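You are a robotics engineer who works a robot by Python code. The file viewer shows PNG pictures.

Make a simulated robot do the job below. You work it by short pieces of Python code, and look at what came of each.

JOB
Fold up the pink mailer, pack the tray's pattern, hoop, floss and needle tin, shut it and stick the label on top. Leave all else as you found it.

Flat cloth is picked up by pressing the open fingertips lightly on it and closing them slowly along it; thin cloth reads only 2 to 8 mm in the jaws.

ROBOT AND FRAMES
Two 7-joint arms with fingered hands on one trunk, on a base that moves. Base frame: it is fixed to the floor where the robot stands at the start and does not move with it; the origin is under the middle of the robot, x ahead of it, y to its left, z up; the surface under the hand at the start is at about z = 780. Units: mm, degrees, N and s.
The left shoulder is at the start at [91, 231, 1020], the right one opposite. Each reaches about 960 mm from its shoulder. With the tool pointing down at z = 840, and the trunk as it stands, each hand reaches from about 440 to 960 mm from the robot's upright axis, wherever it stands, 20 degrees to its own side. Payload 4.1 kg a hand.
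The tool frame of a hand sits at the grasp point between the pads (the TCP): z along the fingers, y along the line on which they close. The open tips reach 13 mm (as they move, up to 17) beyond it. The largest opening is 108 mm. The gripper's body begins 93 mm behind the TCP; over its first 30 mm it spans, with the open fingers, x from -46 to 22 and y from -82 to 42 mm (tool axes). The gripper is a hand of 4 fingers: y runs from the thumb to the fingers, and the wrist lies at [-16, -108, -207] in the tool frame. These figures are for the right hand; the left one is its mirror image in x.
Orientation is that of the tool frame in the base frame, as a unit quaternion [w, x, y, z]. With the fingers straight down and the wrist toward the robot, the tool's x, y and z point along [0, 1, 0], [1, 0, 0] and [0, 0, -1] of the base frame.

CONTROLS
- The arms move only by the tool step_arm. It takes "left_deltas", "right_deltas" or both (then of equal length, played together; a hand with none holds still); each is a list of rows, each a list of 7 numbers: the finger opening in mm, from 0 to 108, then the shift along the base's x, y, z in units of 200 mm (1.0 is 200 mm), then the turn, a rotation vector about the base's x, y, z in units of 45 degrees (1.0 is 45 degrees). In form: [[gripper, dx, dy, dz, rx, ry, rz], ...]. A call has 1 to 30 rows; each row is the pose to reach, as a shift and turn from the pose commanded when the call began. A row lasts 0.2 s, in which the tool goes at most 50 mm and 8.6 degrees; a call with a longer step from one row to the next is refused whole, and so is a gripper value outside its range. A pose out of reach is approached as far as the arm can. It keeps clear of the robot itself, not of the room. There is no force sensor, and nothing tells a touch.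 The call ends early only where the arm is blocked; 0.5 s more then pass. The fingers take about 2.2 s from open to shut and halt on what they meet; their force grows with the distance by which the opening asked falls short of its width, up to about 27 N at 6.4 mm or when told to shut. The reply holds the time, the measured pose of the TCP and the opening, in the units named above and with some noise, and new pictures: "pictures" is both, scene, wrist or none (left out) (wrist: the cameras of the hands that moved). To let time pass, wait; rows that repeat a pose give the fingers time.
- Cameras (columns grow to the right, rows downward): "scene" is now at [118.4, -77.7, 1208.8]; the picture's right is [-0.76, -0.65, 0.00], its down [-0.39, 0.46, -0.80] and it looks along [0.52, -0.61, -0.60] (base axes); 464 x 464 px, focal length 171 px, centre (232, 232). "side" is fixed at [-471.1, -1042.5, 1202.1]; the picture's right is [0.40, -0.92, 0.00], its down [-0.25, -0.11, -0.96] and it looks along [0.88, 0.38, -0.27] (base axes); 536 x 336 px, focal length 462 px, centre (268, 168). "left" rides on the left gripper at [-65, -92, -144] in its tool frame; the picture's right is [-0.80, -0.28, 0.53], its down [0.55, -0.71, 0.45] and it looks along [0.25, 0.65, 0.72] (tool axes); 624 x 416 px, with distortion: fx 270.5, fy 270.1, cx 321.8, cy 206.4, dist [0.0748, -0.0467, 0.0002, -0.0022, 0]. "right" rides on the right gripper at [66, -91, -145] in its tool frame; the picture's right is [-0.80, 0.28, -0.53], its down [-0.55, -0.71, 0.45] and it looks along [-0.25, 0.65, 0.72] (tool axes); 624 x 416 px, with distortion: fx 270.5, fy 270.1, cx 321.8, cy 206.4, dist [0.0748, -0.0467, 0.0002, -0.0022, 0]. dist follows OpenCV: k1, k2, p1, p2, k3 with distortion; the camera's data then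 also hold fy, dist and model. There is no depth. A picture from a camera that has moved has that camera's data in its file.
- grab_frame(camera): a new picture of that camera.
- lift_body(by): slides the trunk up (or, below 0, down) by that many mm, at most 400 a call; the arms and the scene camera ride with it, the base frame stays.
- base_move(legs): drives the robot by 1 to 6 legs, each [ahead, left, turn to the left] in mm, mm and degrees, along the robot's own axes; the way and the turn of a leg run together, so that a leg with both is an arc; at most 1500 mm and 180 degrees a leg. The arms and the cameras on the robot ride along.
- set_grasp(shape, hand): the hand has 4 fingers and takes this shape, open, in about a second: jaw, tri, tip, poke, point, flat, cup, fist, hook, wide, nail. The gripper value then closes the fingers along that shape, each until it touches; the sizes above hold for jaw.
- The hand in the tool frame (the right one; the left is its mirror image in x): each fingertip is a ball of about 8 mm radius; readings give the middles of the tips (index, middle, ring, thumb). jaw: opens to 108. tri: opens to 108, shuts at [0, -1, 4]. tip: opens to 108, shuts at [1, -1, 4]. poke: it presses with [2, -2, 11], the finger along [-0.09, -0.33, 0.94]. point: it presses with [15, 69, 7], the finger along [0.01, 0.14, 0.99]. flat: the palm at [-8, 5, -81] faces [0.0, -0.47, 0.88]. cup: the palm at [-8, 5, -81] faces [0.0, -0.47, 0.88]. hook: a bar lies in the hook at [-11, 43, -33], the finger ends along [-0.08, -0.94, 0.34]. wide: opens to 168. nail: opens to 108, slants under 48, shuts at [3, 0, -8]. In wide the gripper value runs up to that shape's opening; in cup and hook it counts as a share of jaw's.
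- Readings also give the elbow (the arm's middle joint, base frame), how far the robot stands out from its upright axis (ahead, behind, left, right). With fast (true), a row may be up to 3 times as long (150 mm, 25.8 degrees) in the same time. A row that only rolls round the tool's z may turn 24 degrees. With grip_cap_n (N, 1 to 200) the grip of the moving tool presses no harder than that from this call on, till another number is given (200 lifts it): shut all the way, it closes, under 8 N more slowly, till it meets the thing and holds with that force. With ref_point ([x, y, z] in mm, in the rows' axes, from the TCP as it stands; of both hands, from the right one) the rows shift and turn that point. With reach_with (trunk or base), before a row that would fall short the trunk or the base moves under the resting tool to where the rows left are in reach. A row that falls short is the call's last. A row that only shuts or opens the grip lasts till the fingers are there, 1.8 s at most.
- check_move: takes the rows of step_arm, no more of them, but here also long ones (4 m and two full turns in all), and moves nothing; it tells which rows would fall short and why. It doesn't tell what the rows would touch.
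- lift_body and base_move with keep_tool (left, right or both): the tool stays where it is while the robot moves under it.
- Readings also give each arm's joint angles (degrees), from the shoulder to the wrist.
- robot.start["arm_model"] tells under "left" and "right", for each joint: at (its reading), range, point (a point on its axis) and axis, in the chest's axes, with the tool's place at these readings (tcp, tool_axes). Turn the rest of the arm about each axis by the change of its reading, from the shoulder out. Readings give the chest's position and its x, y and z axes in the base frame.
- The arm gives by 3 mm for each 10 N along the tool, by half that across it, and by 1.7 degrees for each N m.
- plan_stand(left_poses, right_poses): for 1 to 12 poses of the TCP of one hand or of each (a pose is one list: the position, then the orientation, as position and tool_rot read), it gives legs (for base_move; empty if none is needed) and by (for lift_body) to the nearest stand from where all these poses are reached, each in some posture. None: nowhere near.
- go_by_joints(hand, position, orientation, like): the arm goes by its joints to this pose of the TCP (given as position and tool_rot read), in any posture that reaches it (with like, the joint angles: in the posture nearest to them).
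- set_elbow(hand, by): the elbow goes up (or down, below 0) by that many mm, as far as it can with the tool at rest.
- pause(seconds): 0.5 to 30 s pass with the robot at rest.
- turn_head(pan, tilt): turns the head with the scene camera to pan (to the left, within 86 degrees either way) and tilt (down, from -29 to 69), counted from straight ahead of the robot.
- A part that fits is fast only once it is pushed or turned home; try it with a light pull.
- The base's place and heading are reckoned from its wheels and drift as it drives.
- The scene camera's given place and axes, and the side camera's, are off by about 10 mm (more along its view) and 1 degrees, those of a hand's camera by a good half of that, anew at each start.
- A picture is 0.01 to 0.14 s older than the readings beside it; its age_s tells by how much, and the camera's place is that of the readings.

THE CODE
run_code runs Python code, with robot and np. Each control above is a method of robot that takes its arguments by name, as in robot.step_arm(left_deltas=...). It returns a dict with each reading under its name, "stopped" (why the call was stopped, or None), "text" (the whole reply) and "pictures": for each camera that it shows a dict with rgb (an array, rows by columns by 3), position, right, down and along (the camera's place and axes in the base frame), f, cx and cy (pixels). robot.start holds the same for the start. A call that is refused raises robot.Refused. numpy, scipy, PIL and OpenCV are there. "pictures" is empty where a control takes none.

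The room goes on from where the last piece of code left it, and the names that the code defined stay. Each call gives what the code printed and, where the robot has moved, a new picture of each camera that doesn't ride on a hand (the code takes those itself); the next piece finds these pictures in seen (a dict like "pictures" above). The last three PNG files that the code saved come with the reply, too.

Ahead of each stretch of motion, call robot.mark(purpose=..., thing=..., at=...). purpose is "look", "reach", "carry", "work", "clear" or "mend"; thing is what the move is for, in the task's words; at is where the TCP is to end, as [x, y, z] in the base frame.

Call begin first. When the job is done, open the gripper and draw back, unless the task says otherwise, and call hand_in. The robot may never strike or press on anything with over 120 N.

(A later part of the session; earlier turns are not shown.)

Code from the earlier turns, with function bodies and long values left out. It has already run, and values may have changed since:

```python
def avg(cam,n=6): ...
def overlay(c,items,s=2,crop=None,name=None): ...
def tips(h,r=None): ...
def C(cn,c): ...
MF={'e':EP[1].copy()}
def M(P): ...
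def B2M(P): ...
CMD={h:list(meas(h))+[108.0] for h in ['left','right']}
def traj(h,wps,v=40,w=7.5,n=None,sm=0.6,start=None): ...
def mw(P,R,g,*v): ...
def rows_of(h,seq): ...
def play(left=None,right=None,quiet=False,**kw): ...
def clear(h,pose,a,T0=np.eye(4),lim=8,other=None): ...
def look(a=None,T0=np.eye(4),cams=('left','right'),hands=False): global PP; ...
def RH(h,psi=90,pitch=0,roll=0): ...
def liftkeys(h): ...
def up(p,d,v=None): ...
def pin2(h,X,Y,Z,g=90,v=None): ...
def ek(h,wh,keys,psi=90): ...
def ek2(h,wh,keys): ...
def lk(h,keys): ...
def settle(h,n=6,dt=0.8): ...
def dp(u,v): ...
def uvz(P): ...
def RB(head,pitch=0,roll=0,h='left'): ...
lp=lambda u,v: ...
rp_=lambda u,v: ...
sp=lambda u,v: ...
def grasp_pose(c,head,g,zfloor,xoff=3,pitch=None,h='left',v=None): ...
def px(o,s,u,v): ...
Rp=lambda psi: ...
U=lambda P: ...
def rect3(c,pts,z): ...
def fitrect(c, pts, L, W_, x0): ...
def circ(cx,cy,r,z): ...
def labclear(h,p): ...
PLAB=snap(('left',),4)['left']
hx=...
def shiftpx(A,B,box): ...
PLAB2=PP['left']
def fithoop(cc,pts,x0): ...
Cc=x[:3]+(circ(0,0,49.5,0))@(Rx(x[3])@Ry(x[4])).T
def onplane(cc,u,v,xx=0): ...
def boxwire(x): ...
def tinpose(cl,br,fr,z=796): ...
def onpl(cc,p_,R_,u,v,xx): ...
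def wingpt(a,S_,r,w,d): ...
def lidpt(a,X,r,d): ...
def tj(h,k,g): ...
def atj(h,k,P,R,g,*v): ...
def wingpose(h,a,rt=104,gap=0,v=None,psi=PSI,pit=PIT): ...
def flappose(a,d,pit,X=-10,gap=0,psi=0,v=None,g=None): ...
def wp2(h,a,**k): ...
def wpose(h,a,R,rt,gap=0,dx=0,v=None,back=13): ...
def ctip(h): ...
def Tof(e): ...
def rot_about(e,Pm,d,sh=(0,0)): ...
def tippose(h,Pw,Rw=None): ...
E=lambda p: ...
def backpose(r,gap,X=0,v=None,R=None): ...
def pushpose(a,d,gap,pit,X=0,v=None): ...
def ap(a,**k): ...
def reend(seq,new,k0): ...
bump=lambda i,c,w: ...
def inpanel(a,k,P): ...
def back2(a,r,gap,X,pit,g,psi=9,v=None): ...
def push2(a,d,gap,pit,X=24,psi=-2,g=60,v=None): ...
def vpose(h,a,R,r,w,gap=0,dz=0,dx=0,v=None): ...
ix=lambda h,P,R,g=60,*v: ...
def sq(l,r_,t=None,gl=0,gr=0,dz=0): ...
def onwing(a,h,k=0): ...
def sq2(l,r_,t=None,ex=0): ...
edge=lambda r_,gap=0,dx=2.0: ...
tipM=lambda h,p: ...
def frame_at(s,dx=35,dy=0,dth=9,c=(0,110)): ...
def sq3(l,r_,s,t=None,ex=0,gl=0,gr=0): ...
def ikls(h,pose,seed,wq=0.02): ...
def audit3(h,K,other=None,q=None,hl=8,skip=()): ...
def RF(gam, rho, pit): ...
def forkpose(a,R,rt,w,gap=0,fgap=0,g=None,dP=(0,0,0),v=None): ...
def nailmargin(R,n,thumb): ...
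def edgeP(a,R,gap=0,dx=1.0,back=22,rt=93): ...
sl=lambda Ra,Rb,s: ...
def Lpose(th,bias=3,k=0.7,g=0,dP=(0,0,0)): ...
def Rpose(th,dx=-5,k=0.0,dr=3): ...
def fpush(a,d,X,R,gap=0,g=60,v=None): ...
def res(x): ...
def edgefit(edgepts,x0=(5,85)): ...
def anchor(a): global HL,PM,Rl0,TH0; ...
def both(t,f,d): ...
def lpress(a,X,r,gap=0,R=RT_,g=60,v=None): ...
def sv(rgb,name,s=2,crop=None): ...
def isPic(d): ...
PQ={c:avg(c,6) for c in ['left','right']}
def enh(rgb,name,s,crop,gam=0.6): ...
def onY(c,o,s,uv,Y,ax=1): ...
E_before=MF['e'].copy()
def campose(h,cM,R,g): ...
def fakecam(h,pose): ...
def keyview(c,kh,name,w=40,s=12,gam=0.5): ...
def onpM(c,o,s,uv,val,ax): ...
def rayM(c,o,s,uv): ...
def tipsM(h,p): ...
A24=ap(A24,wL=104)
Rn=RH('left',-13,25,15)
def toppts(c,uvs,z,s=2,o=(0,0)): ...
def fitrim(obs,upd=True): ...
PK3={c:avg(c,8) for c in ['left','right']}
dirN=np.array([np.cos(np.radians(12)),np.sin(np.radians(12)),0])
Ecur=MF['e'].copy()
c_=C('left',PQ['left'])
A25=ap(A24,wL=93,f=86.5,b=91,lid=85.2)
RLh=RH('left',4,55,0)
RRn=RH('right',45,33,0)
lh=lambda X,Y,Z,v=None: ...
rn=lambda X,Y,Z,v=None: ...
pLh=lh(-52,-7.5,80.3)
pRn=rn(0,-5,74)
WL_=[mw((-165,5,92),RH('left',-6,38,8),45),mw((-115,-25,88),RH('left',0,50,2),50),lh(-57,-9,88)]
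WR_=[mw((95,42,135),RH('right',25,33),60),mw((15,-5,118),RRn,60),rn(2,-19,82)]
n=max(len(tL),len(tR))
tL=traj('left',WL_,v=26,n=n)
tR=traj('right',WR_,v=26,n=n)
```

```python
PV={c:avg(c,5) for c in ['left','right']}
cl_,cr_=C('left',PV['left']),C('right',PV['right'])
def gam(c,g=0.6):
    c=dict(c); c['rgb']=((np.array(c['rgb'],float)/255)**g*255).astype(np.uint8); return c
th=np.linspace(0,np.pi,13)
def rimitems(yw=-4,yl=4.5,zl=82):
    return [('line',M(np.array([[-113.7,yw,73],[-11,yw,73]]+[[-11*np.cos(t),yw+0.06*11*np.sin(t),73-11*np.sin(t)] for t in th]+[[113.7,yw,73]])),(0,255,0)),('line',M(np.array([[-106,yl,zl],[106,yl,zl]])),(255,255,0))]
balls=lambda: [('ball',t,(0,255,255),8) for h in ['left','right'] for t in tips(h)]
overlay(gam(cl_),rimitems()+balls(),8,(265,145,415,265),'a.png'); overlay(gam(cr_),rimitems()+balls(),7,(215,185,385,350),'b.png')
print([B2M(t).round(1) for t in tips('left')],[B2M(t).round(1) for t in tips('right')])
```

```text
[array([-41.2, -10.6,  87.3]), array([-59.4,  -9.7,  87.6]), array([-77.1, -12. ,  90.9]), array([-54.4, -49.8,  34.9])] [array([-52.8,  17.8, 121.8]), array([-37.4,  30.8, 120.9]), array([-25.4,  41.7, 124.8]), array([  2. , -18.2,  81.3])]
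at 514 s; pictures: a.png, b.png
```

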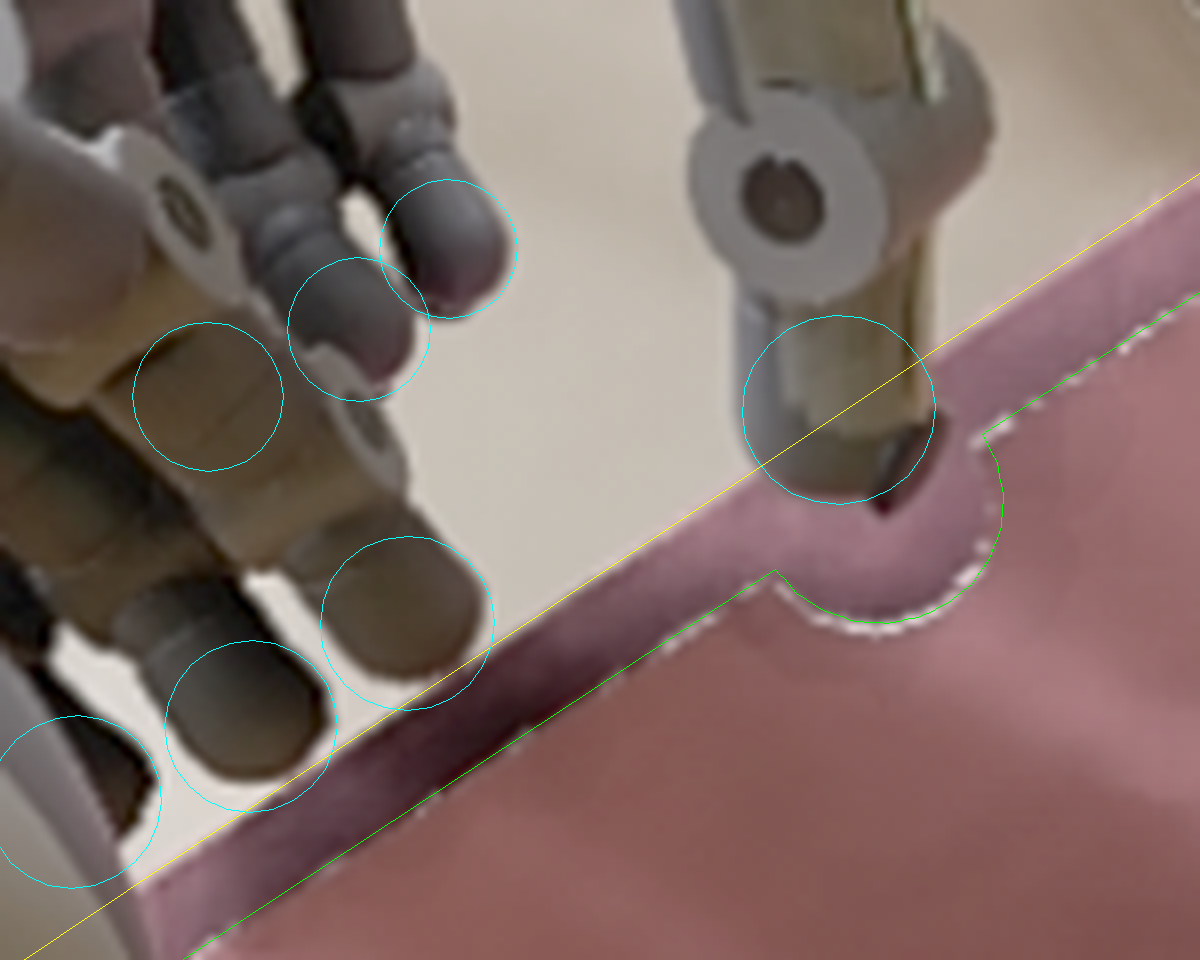

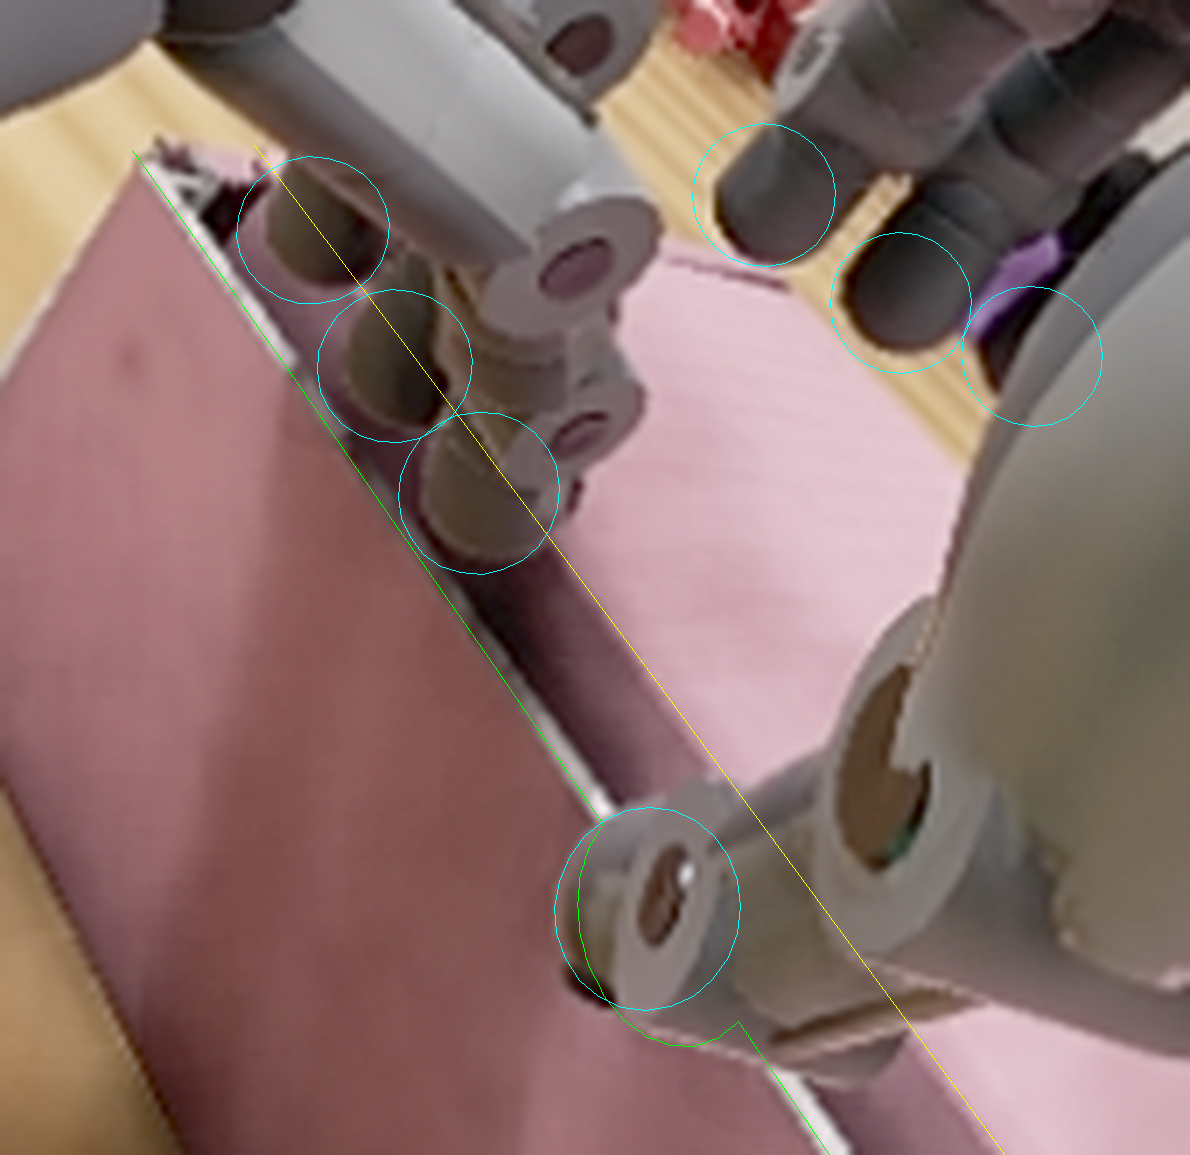

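```python
pL_t=up(CMD['left'],(0,2.5,-7)); pL_h=up(CMD['left'],(0,2.5,-15))
tL=traj('left',[pL_t+(8,),pL_h+(5,)],v=8,sm=0.4)
tR=traj('right',[rn(-0.3,-10,75.5,10),rn(-0.3,-4.5,75,5)],v=10,sm=0.4,n=len(tL))
play(left=tL,right=tR)
def pv(n=4,wl=(265,145,415,265),wr=(215,185,385,350)):
    global PV,cl_,cr_
    PV={c:avg(c,n) for c in ['left','right']}; cl_,cr_=C('left',PV['left']),C('right',PV['right'])
    overlay(gam(cl_),rimitems(),7,wl,'a.png'); overlay(gam(cr_),rimitems(),5,wr,'b.png')
    print([B2M(t).round(1).tolist() for t in tips('left')],B2M(tips('right')[3]).round(1))
pv(wl=(255,125,430,265),wr=(190,160,430,380))
```

```text
left M [-49.3 -30.8  50.7] err [-0.7 -1.5  2.4] rot 0.5 gap 50.7 q [10, 13, -42, 89, -83, -30, 99] elb [-264. -539.   64.]
right M [-23.6  14.6  98.8] err [1.4 0.1 0.8] rot 0.2 gap 60.4 q [43, 43, -70, 103, -15, -33, 79] elb [ 445. -238.  236.]
[[-37.8, -9.7, 74.7], [-57.1, -7.3, 76.5], [-75.5, -10.1, 78.2], [-52.8, -47.5, 22.0]] [ 1.  -5.1 74.8]
at 516 s; pictures: scene, side, a.png, b.png
```

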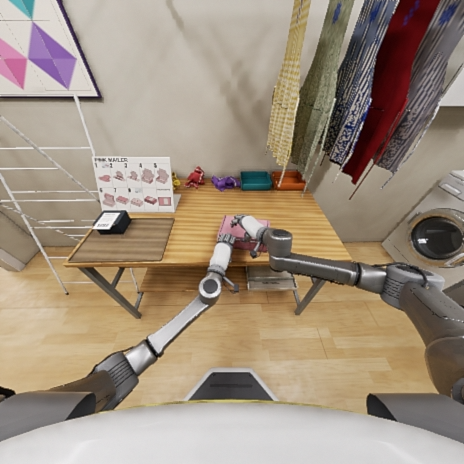

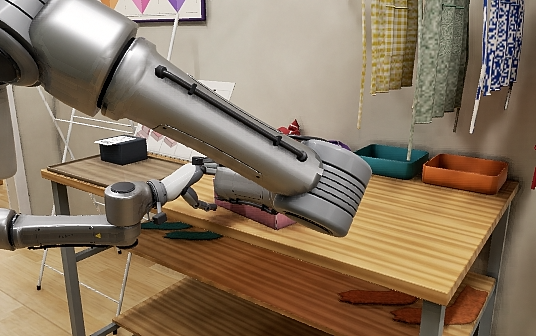

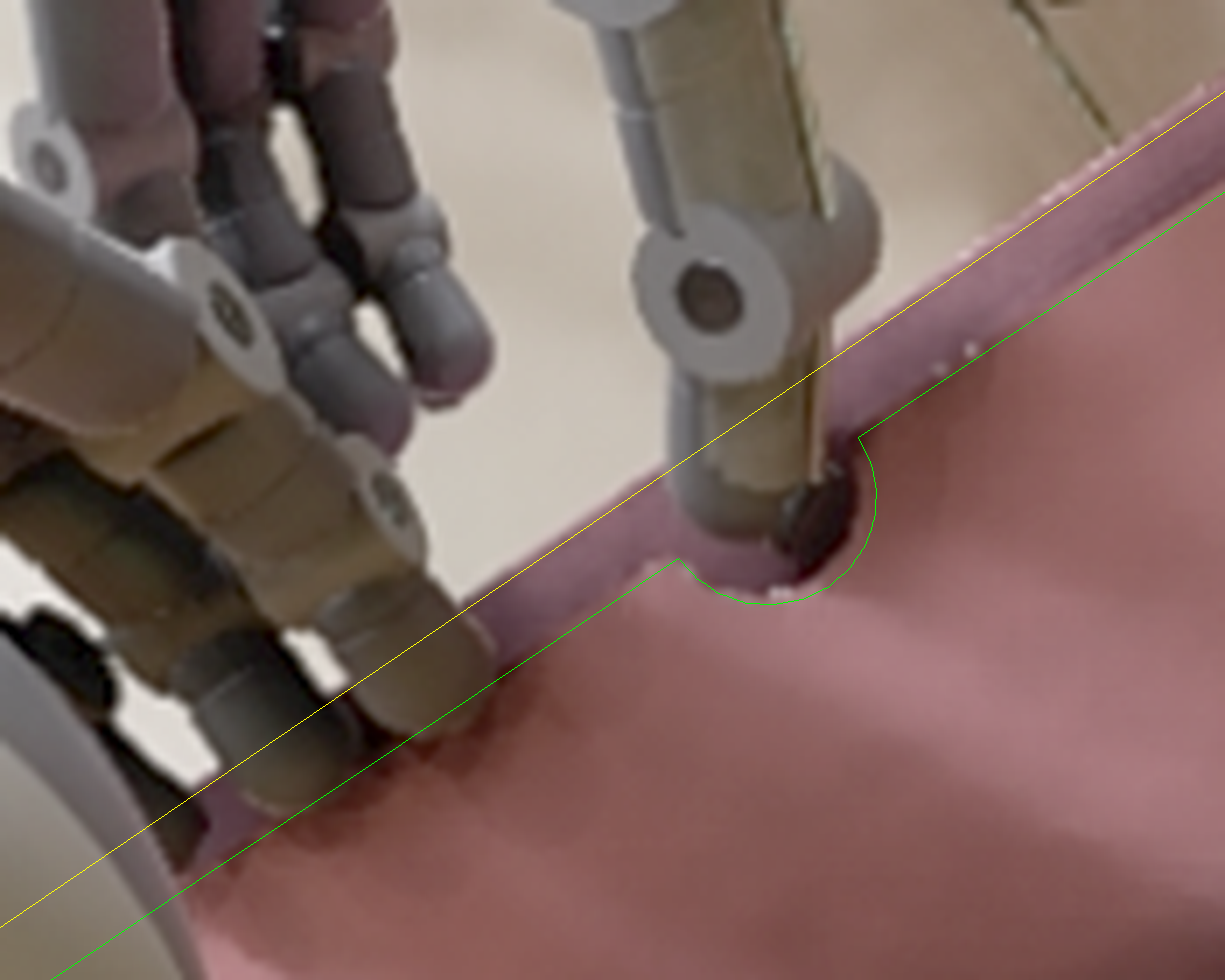

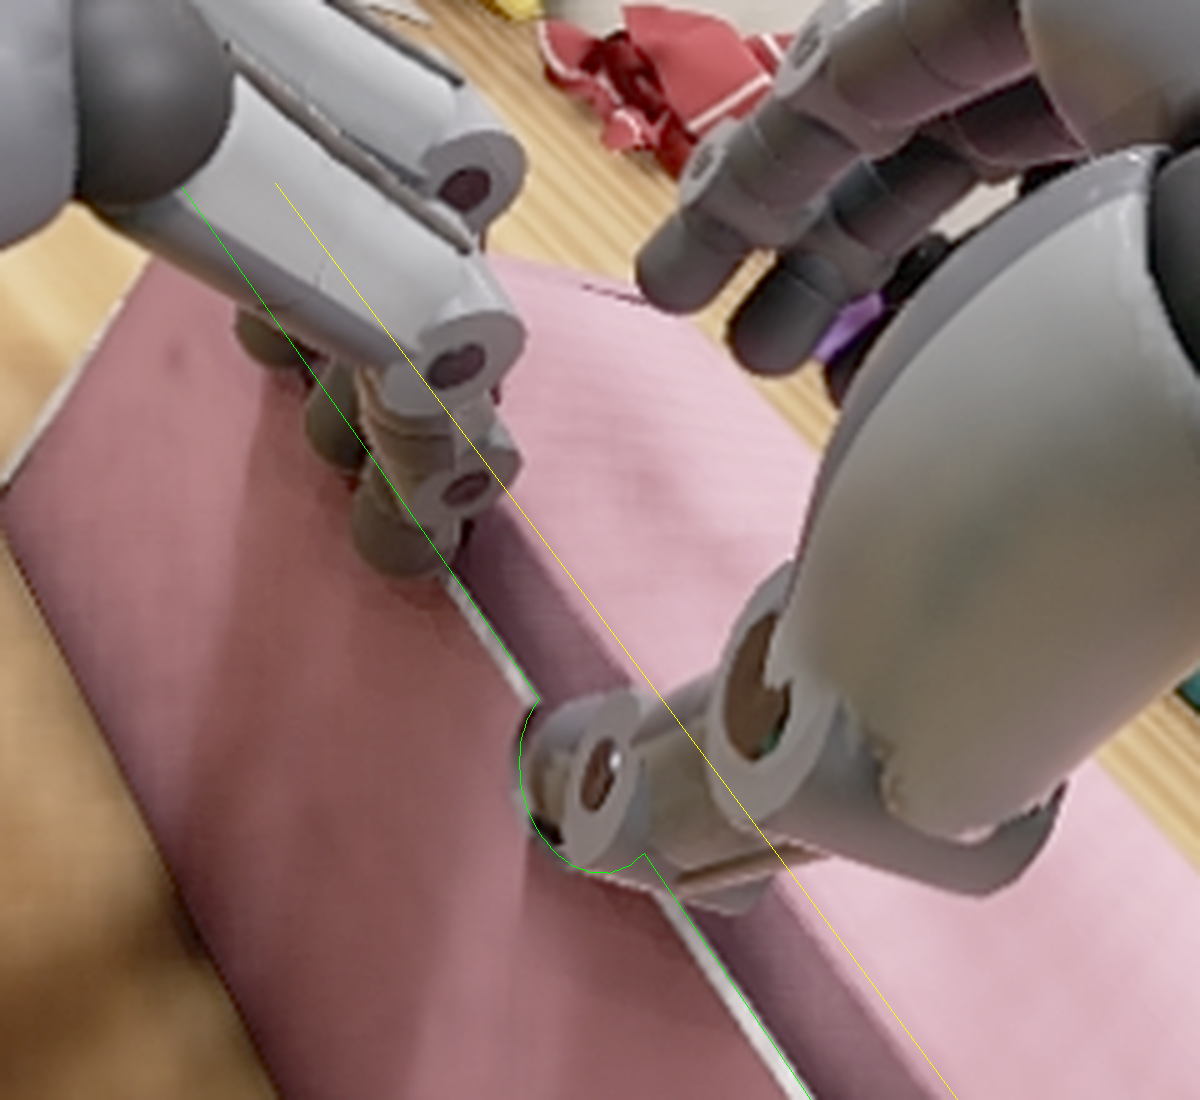

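```python
PV0=PV
tR=traj('right',[rn(-0.8,1.5,75.5,4),rn(-0.8,3,79,4)],v=4,sm=0.3)
play(right=tR)
pv(wl=(255,125,430,265),wr=(190,160,430,380))
sv(PV['left']['rgb'],'c.png',2)
```

```text
left M [-48.6 -29.5  52. ] err [ 0.  -0.2  3.7] rot 0.3 gap 49.0 q [10, 13, -42, 89, -82, -30, 99] elb [-264. -539.   64.]
right M [-24.7  21.6 102.6] err [ 0.8 -0.3  0.6] rot 0.2 gap 60.7 q [44, 43, -70, 103, -14, -32, 79] elb [ 444. -238.  240.]
[[-39.6, -6.8, 75.3], [-56.5, -5.0, 77.1], [-74.7, -8.7, 79.5], [-52.1, -46.2, 23.3]] [-0.   2.  78.6]
at 517 s; pictures: scene, side, a.png, b.png, c.png
```

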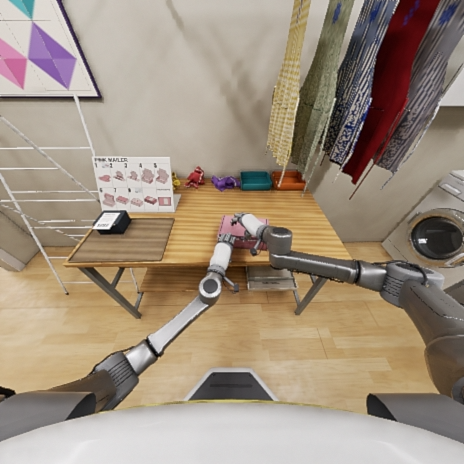

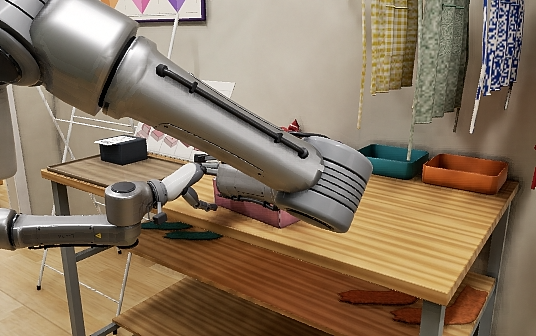

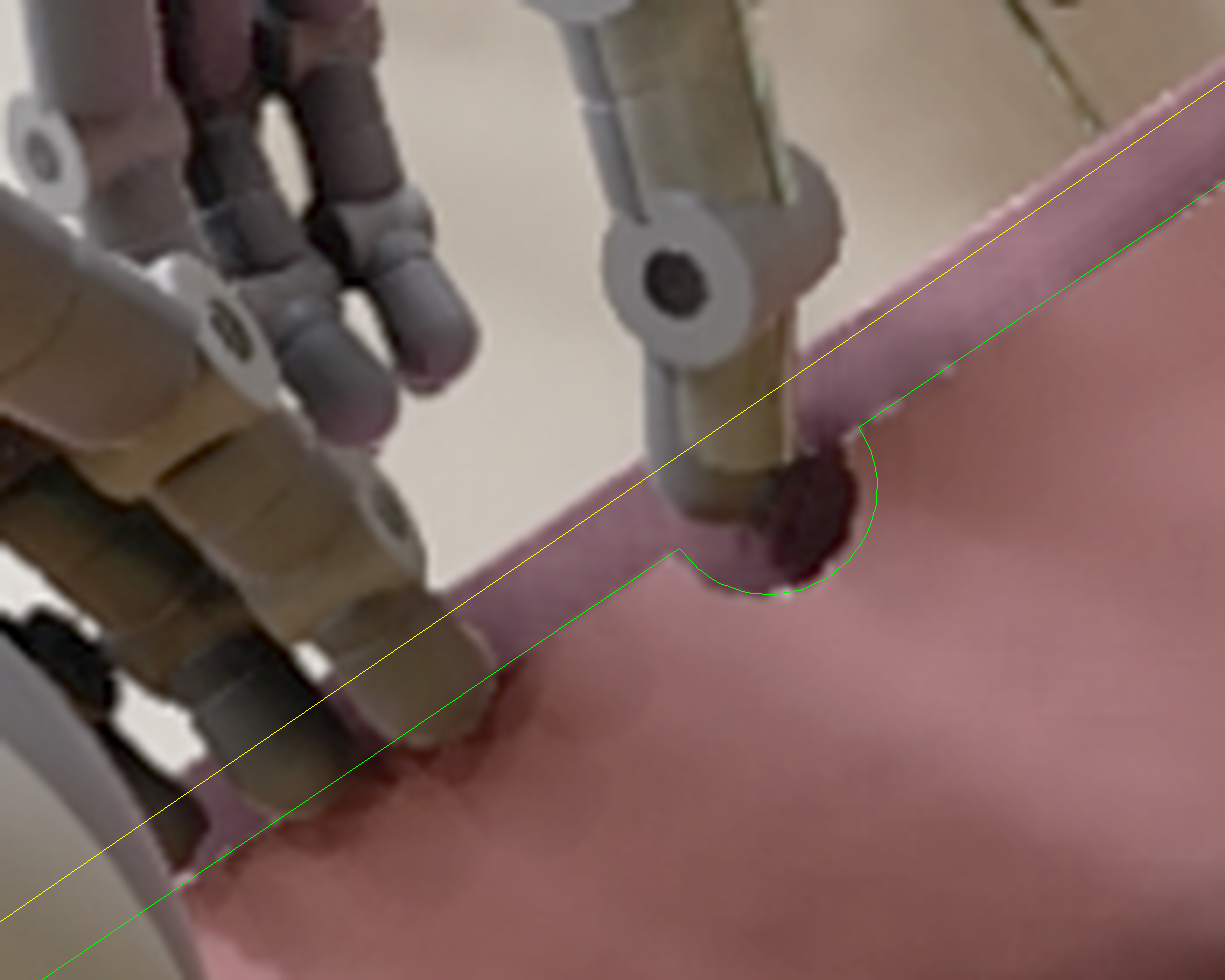

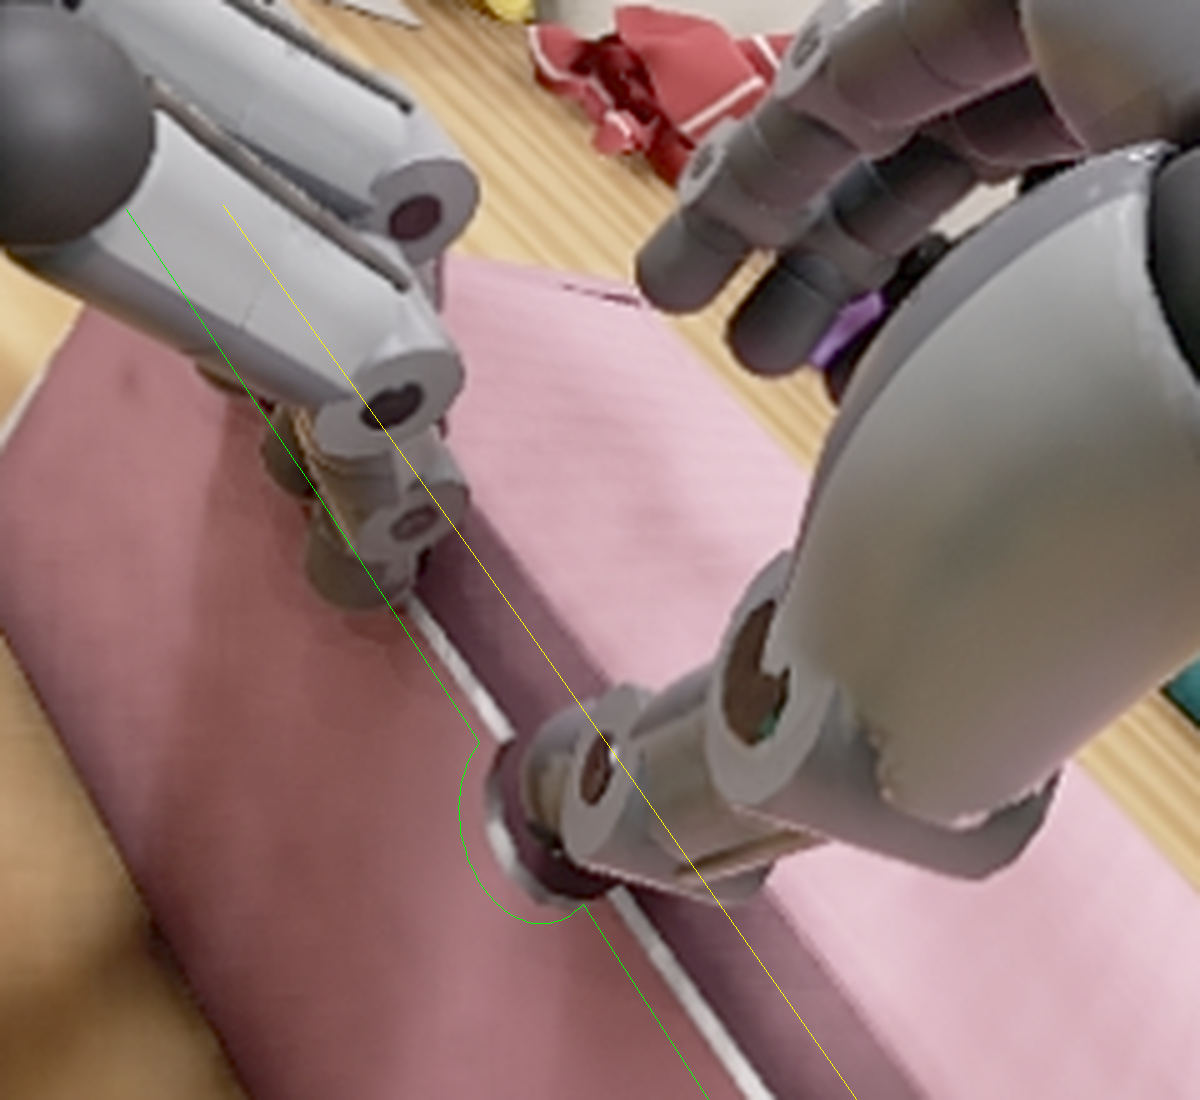

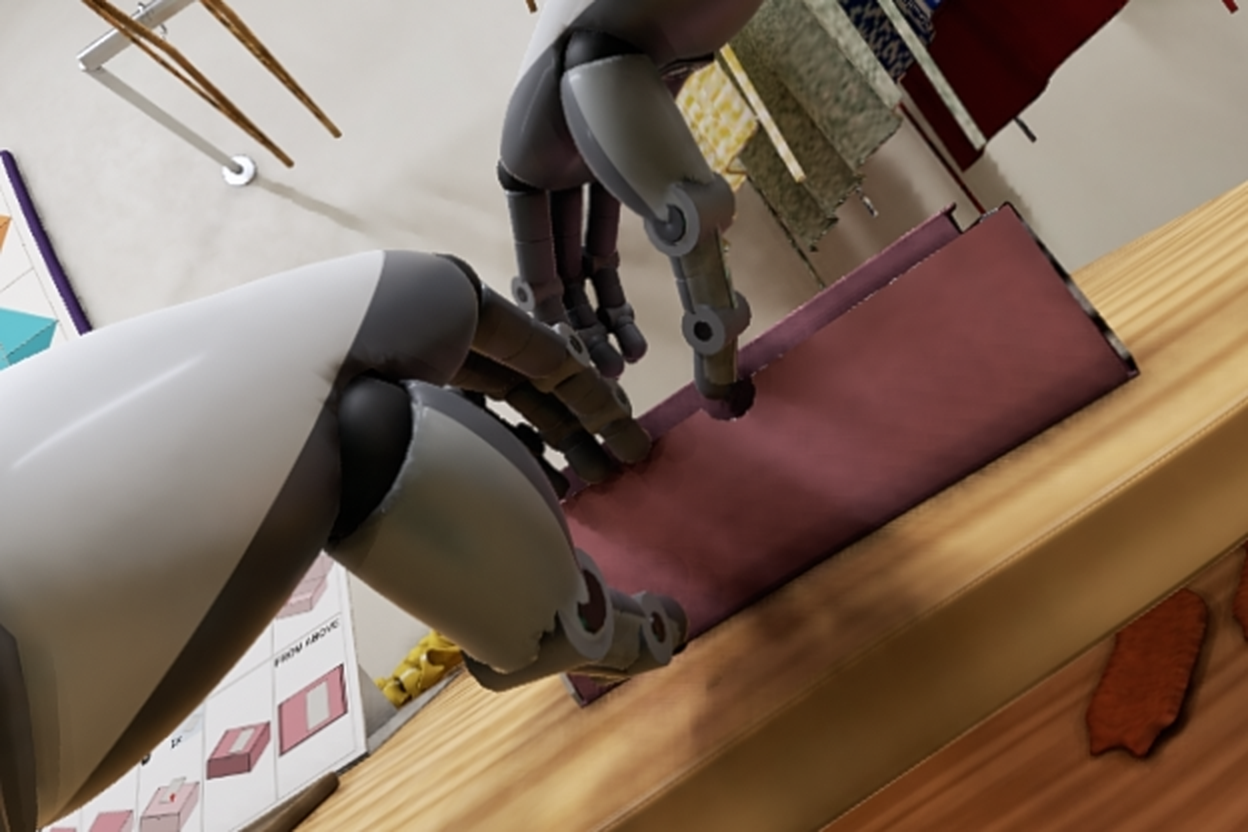

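```python
a0=np.array(gam(PV0['left'])['rgb']); a1=np.array(gam(PV['left'])['rgb'])
sv(np.vstack([a0[88:128,455:535],a1[88:128,455:535]]),'a.png',12)
sv(np.vstack([a0[165:205,540:600],a1[165:205,540:600]]),'b.png',12)
sv(np.hstack([gam(PV0['right'])['rgb'][160:416,160:520],gam(PV['right'])['rgb'][160:416,160:520]]),'c.png',2.2)
print(B2M(C('left',PV0['left'])['position']),B2M(cl_['position']))
```

```text
[   6.2 -201.3   60.2] [   5.3 -201.5   59.3]
at 517 s; pictures: a.png, b.png, c.png
```

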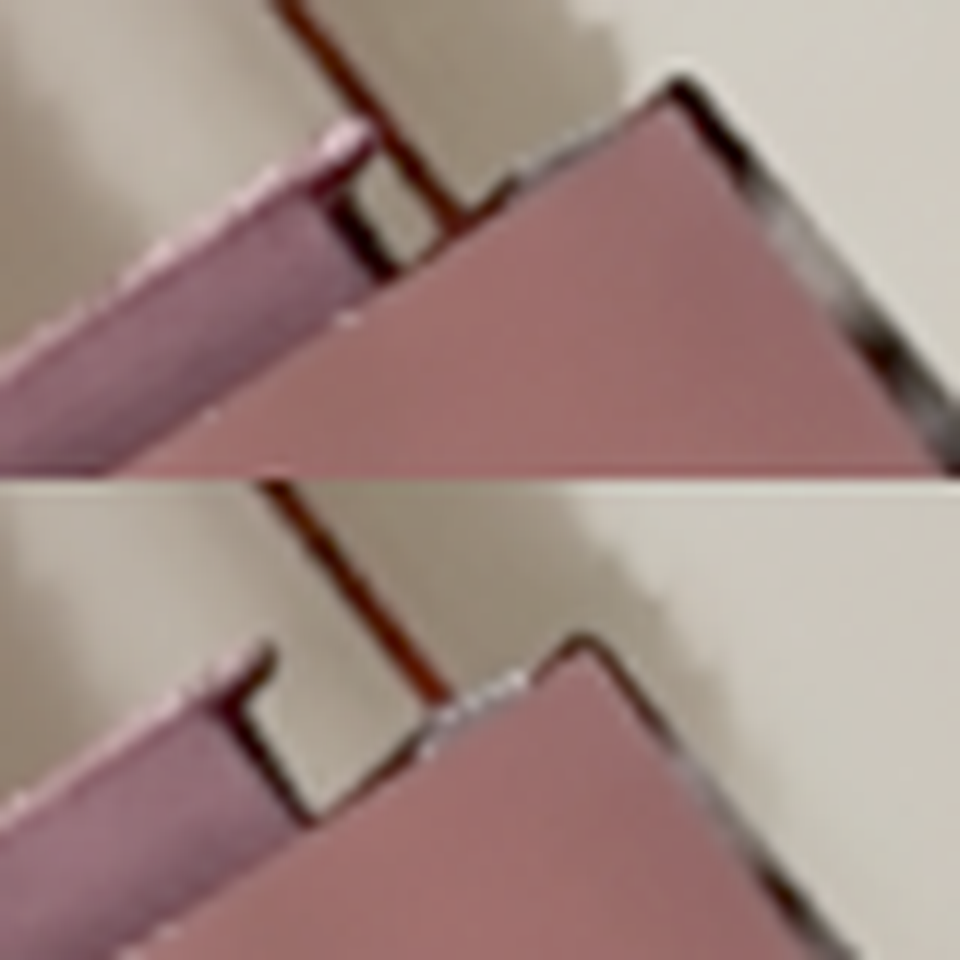

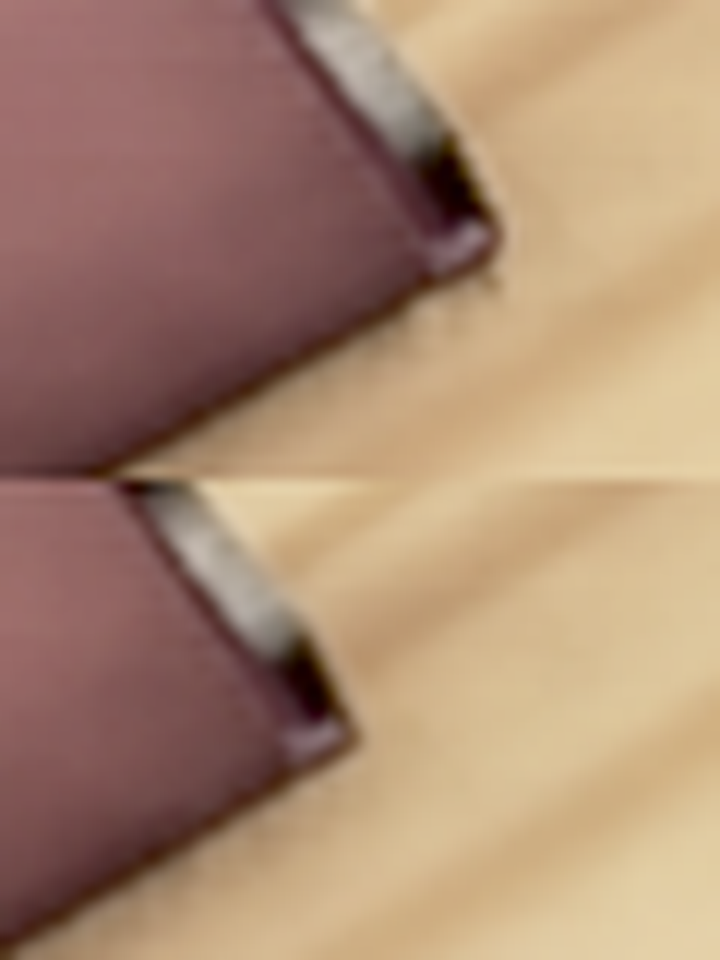

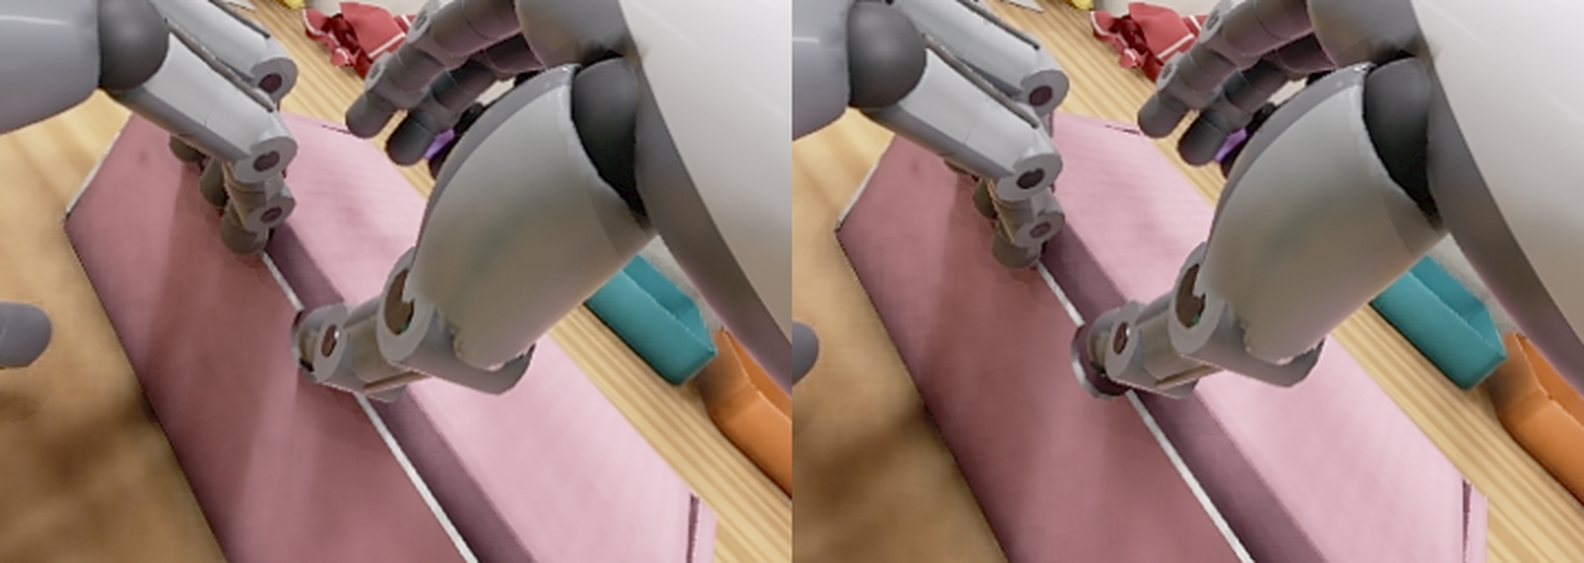

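```python
PV1=PV
tR=traj('right',[rn(-0.8,4.0,82.3,3)],v=3,sm=0.3)+[rn(-0.8,4.0,82.3)[:3]]
play(right=tR,quiet=True)
PV2={'left':avg('left',3)}
tR=traj('right',[rn(1,-8,83,8),rn(10,-18,92,14)],v=10,sm=0.3)
play(right=tR)
pv(wl=(255,125,430,265),wr=(190,160,430,380))
sv(np.vstack([np.array(gam(P_['left'])['rgb'])[88:128,450:530] for P_ in (PV1,PV2,PV)]),'c.png',9)
```

```text
left M [-48.8 -31.4  53.8] err [-0.3 -2.1  5.5] rot 0.6 gap 48.9 q [10, 13, -42, 89, -83, -30, 99] elb [-265. -538.   65.]
right M [-10.9   1.  114.8] err [ 3.8  0.1 -0.2] rot 0.3 gap 59.6 q [43, 46, -70, 108, -13, -34, 78] elb [ 463. -242.  247.]
[[-38.5, -9.7, 78.9], [-55.8, -11.0, 76.4], [-74.9, -10.8, 81.5], [-52.5, -48.0, 25.0]] [ 13.6 -17.2  91.5]
at 520 s; pictures: scene, side, a.png, b.png, c.png
```

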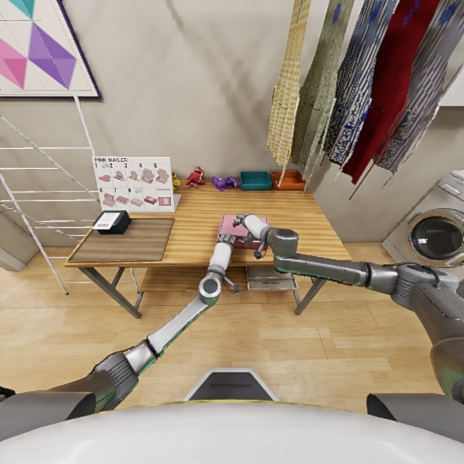

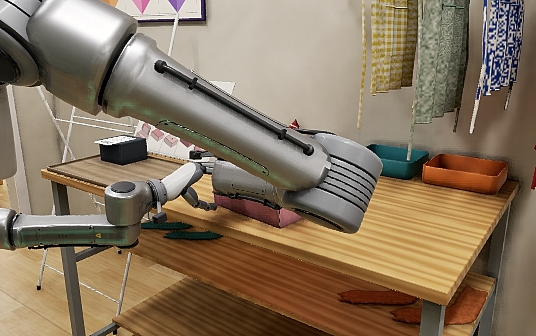

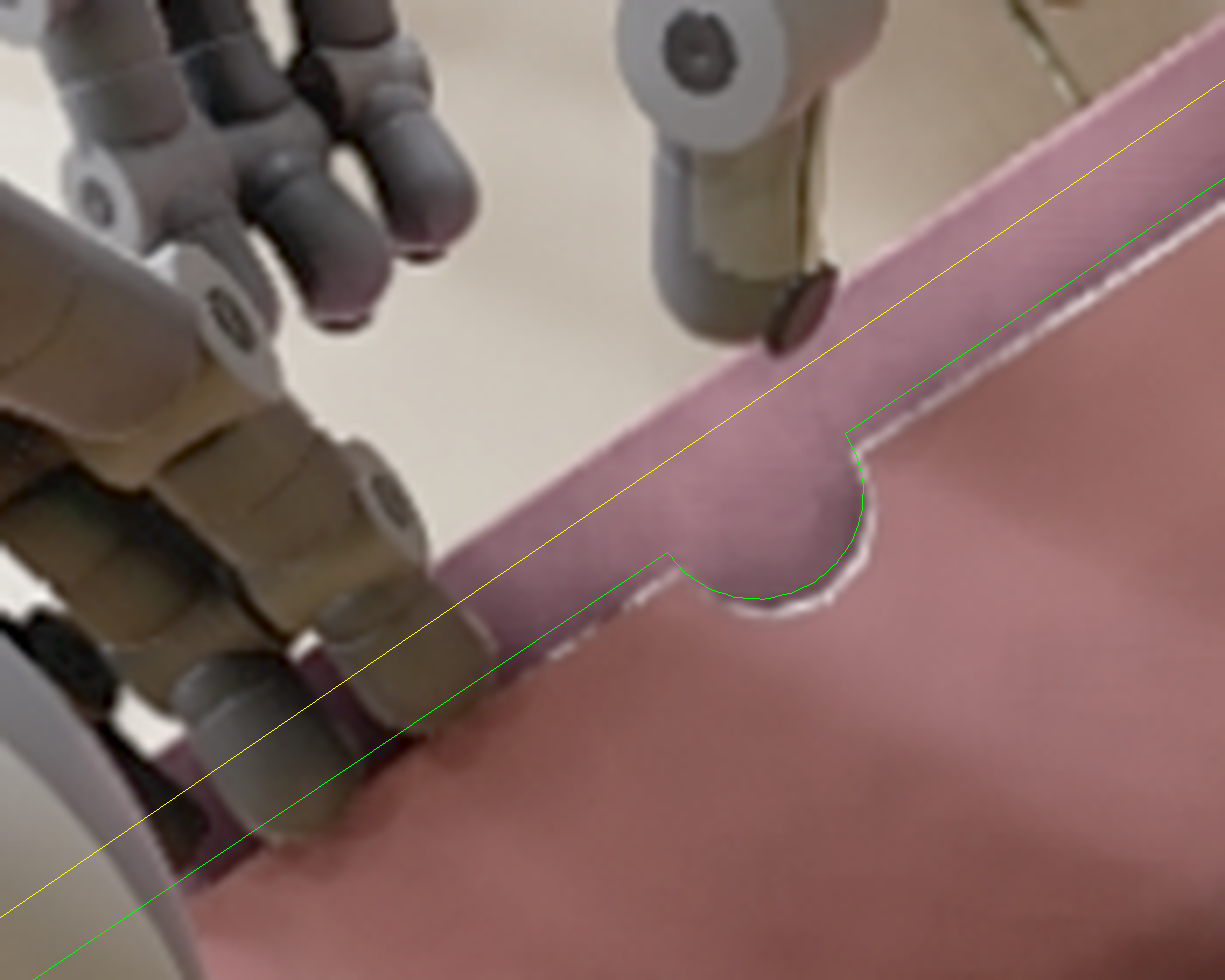

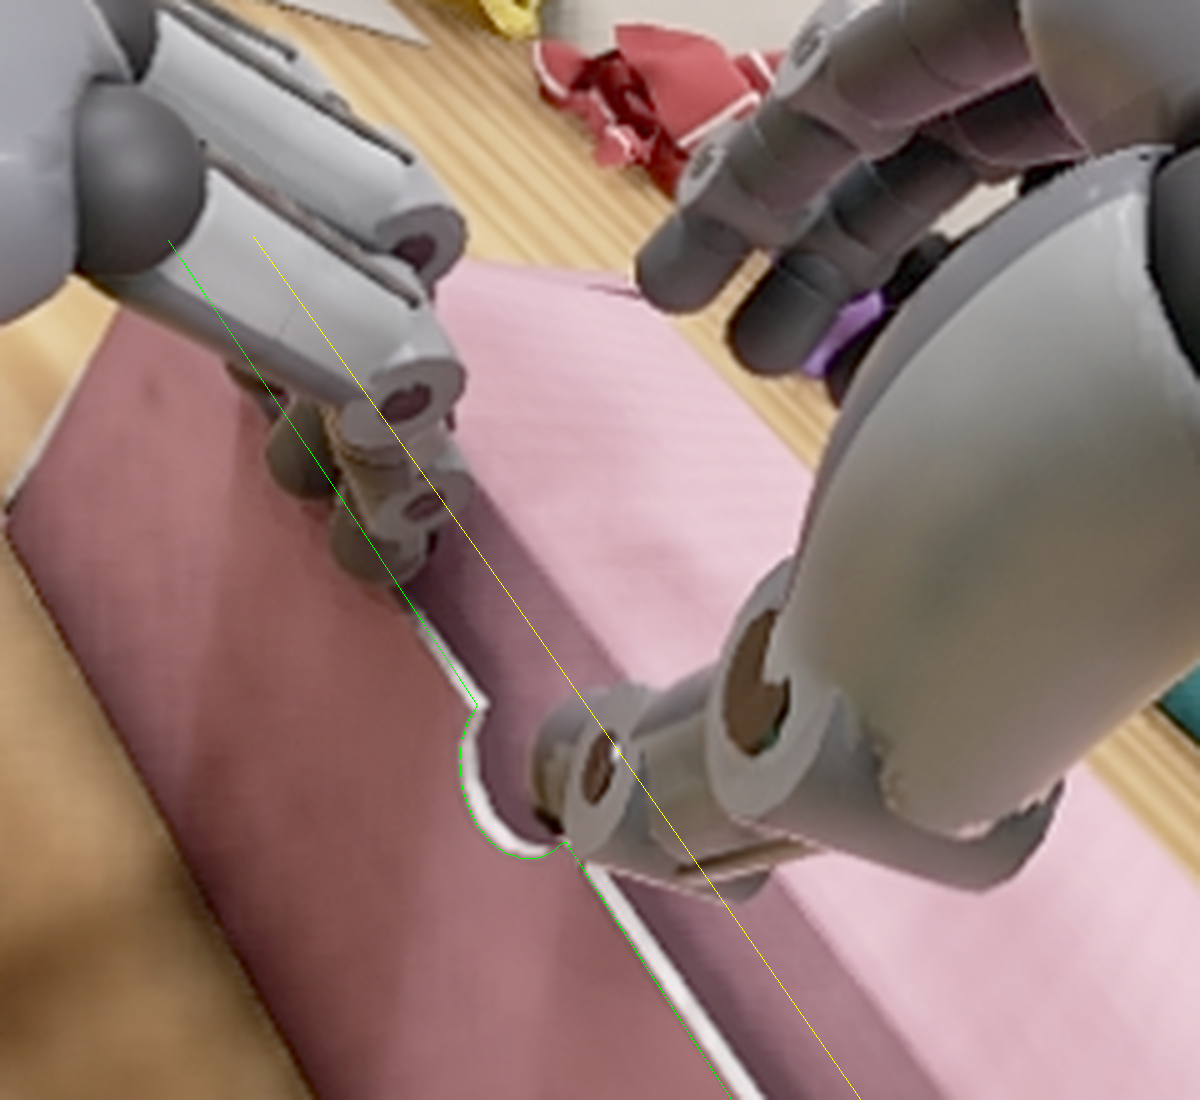

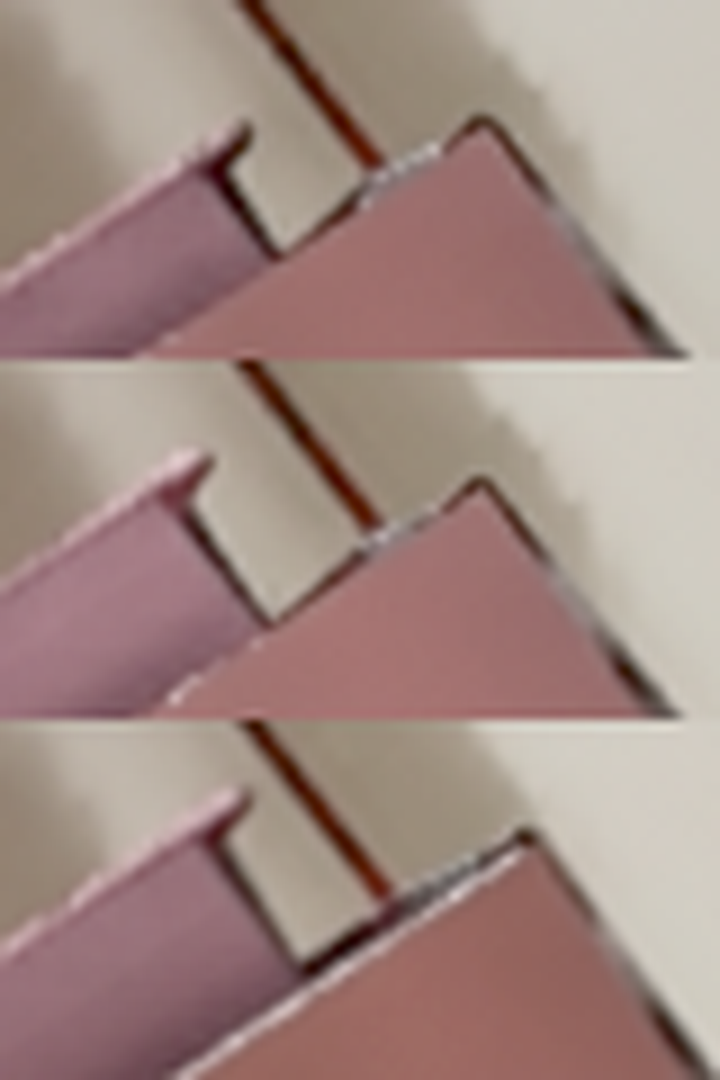

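```python
A26=ap(A25,lid=82.5)
pHit=atj('left','index',(-124,92,52),Rn,40); pN0=up(pHit,-62*dirN)
WL_=[up(CMD['left'],(0,-3,16),10),mw((-115,-32,88),RH('left',0,50,2),48),mw((-178,2,80),RH('left',-8,34,10),43),pN0]
pRv4=up(campose('right',(101,-90,186),RH('right',12,32),60),80*dirN)
WR_=[up(CMD['right'],(30,0,18),15),mw((130,45,138),RH('right',22,33),60),pRv4]
tL=traj('left',WL_,v=28); tR=traj('right',WR_,v=30); n=max(len(tL),len(tR)); tL=traj('left',WL_,v=28,n=n); tR=traj('right',WR_,v=30,n=n)
print([min(clear('right',p,A26,lim=30,other=q).values(),default=30) for p,q in zip(tR,tL)])
print([min(clear('left',p,A26,lim=30).values(),default=30) for p in tL])
audit3('right',[(tR[-1],A26)])
robot.mark(purpose='mend',thing='pink mailer (nudge it so that the needle tin slips from under the wing)',at=pN0[0].round().tolist())
play(left=tL,right=tR)
PK6={c:avg(c,4) for c in ['left','right']}
cl_,cr_=C('left',PK6['left']),C('right',PK6['right'])
sv(PK6['left']['rgb'],'a.png',2); sv(PK6['right']['rgb'],'b.png',2)
crL=keyview(cl_,(-103,0,80),'c.png',w=50,s=9,gam=0.45)
```

```text
[14.8, 17.4, 19.2, 16.9, 14.7, 18.4, 30, 30, 30, 30, 30]
[-2.3, 2.9, 4.7, 8.4, 10.9, 18.6, 30, 30, 30, 23.9, 17.1]
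[212.  91. 111.] 60 [32, 58, -58, 106, -15, -48, 90]  {} {}
left M [-189.    51.1   42.1] err [-0.9 -0.5  0.5] rot 0.4 gap 39.1 q [26, 26, -41, 93, -9, -46, 68] elb [-354. -446.  126.]
right M [212.9  91.7 112.2] err [1.1 0.7 0.9] rot 0.4 gap 59.6 q [33, 59, -60, 107, -15, -48, 91] elb [ 546. -300.  271.]
c.png (np.int64(439), np.int64(169), np.int64(539), np.int64(269))
at 523 s; pictures: scene, side, a.png, b.png, c.png
```

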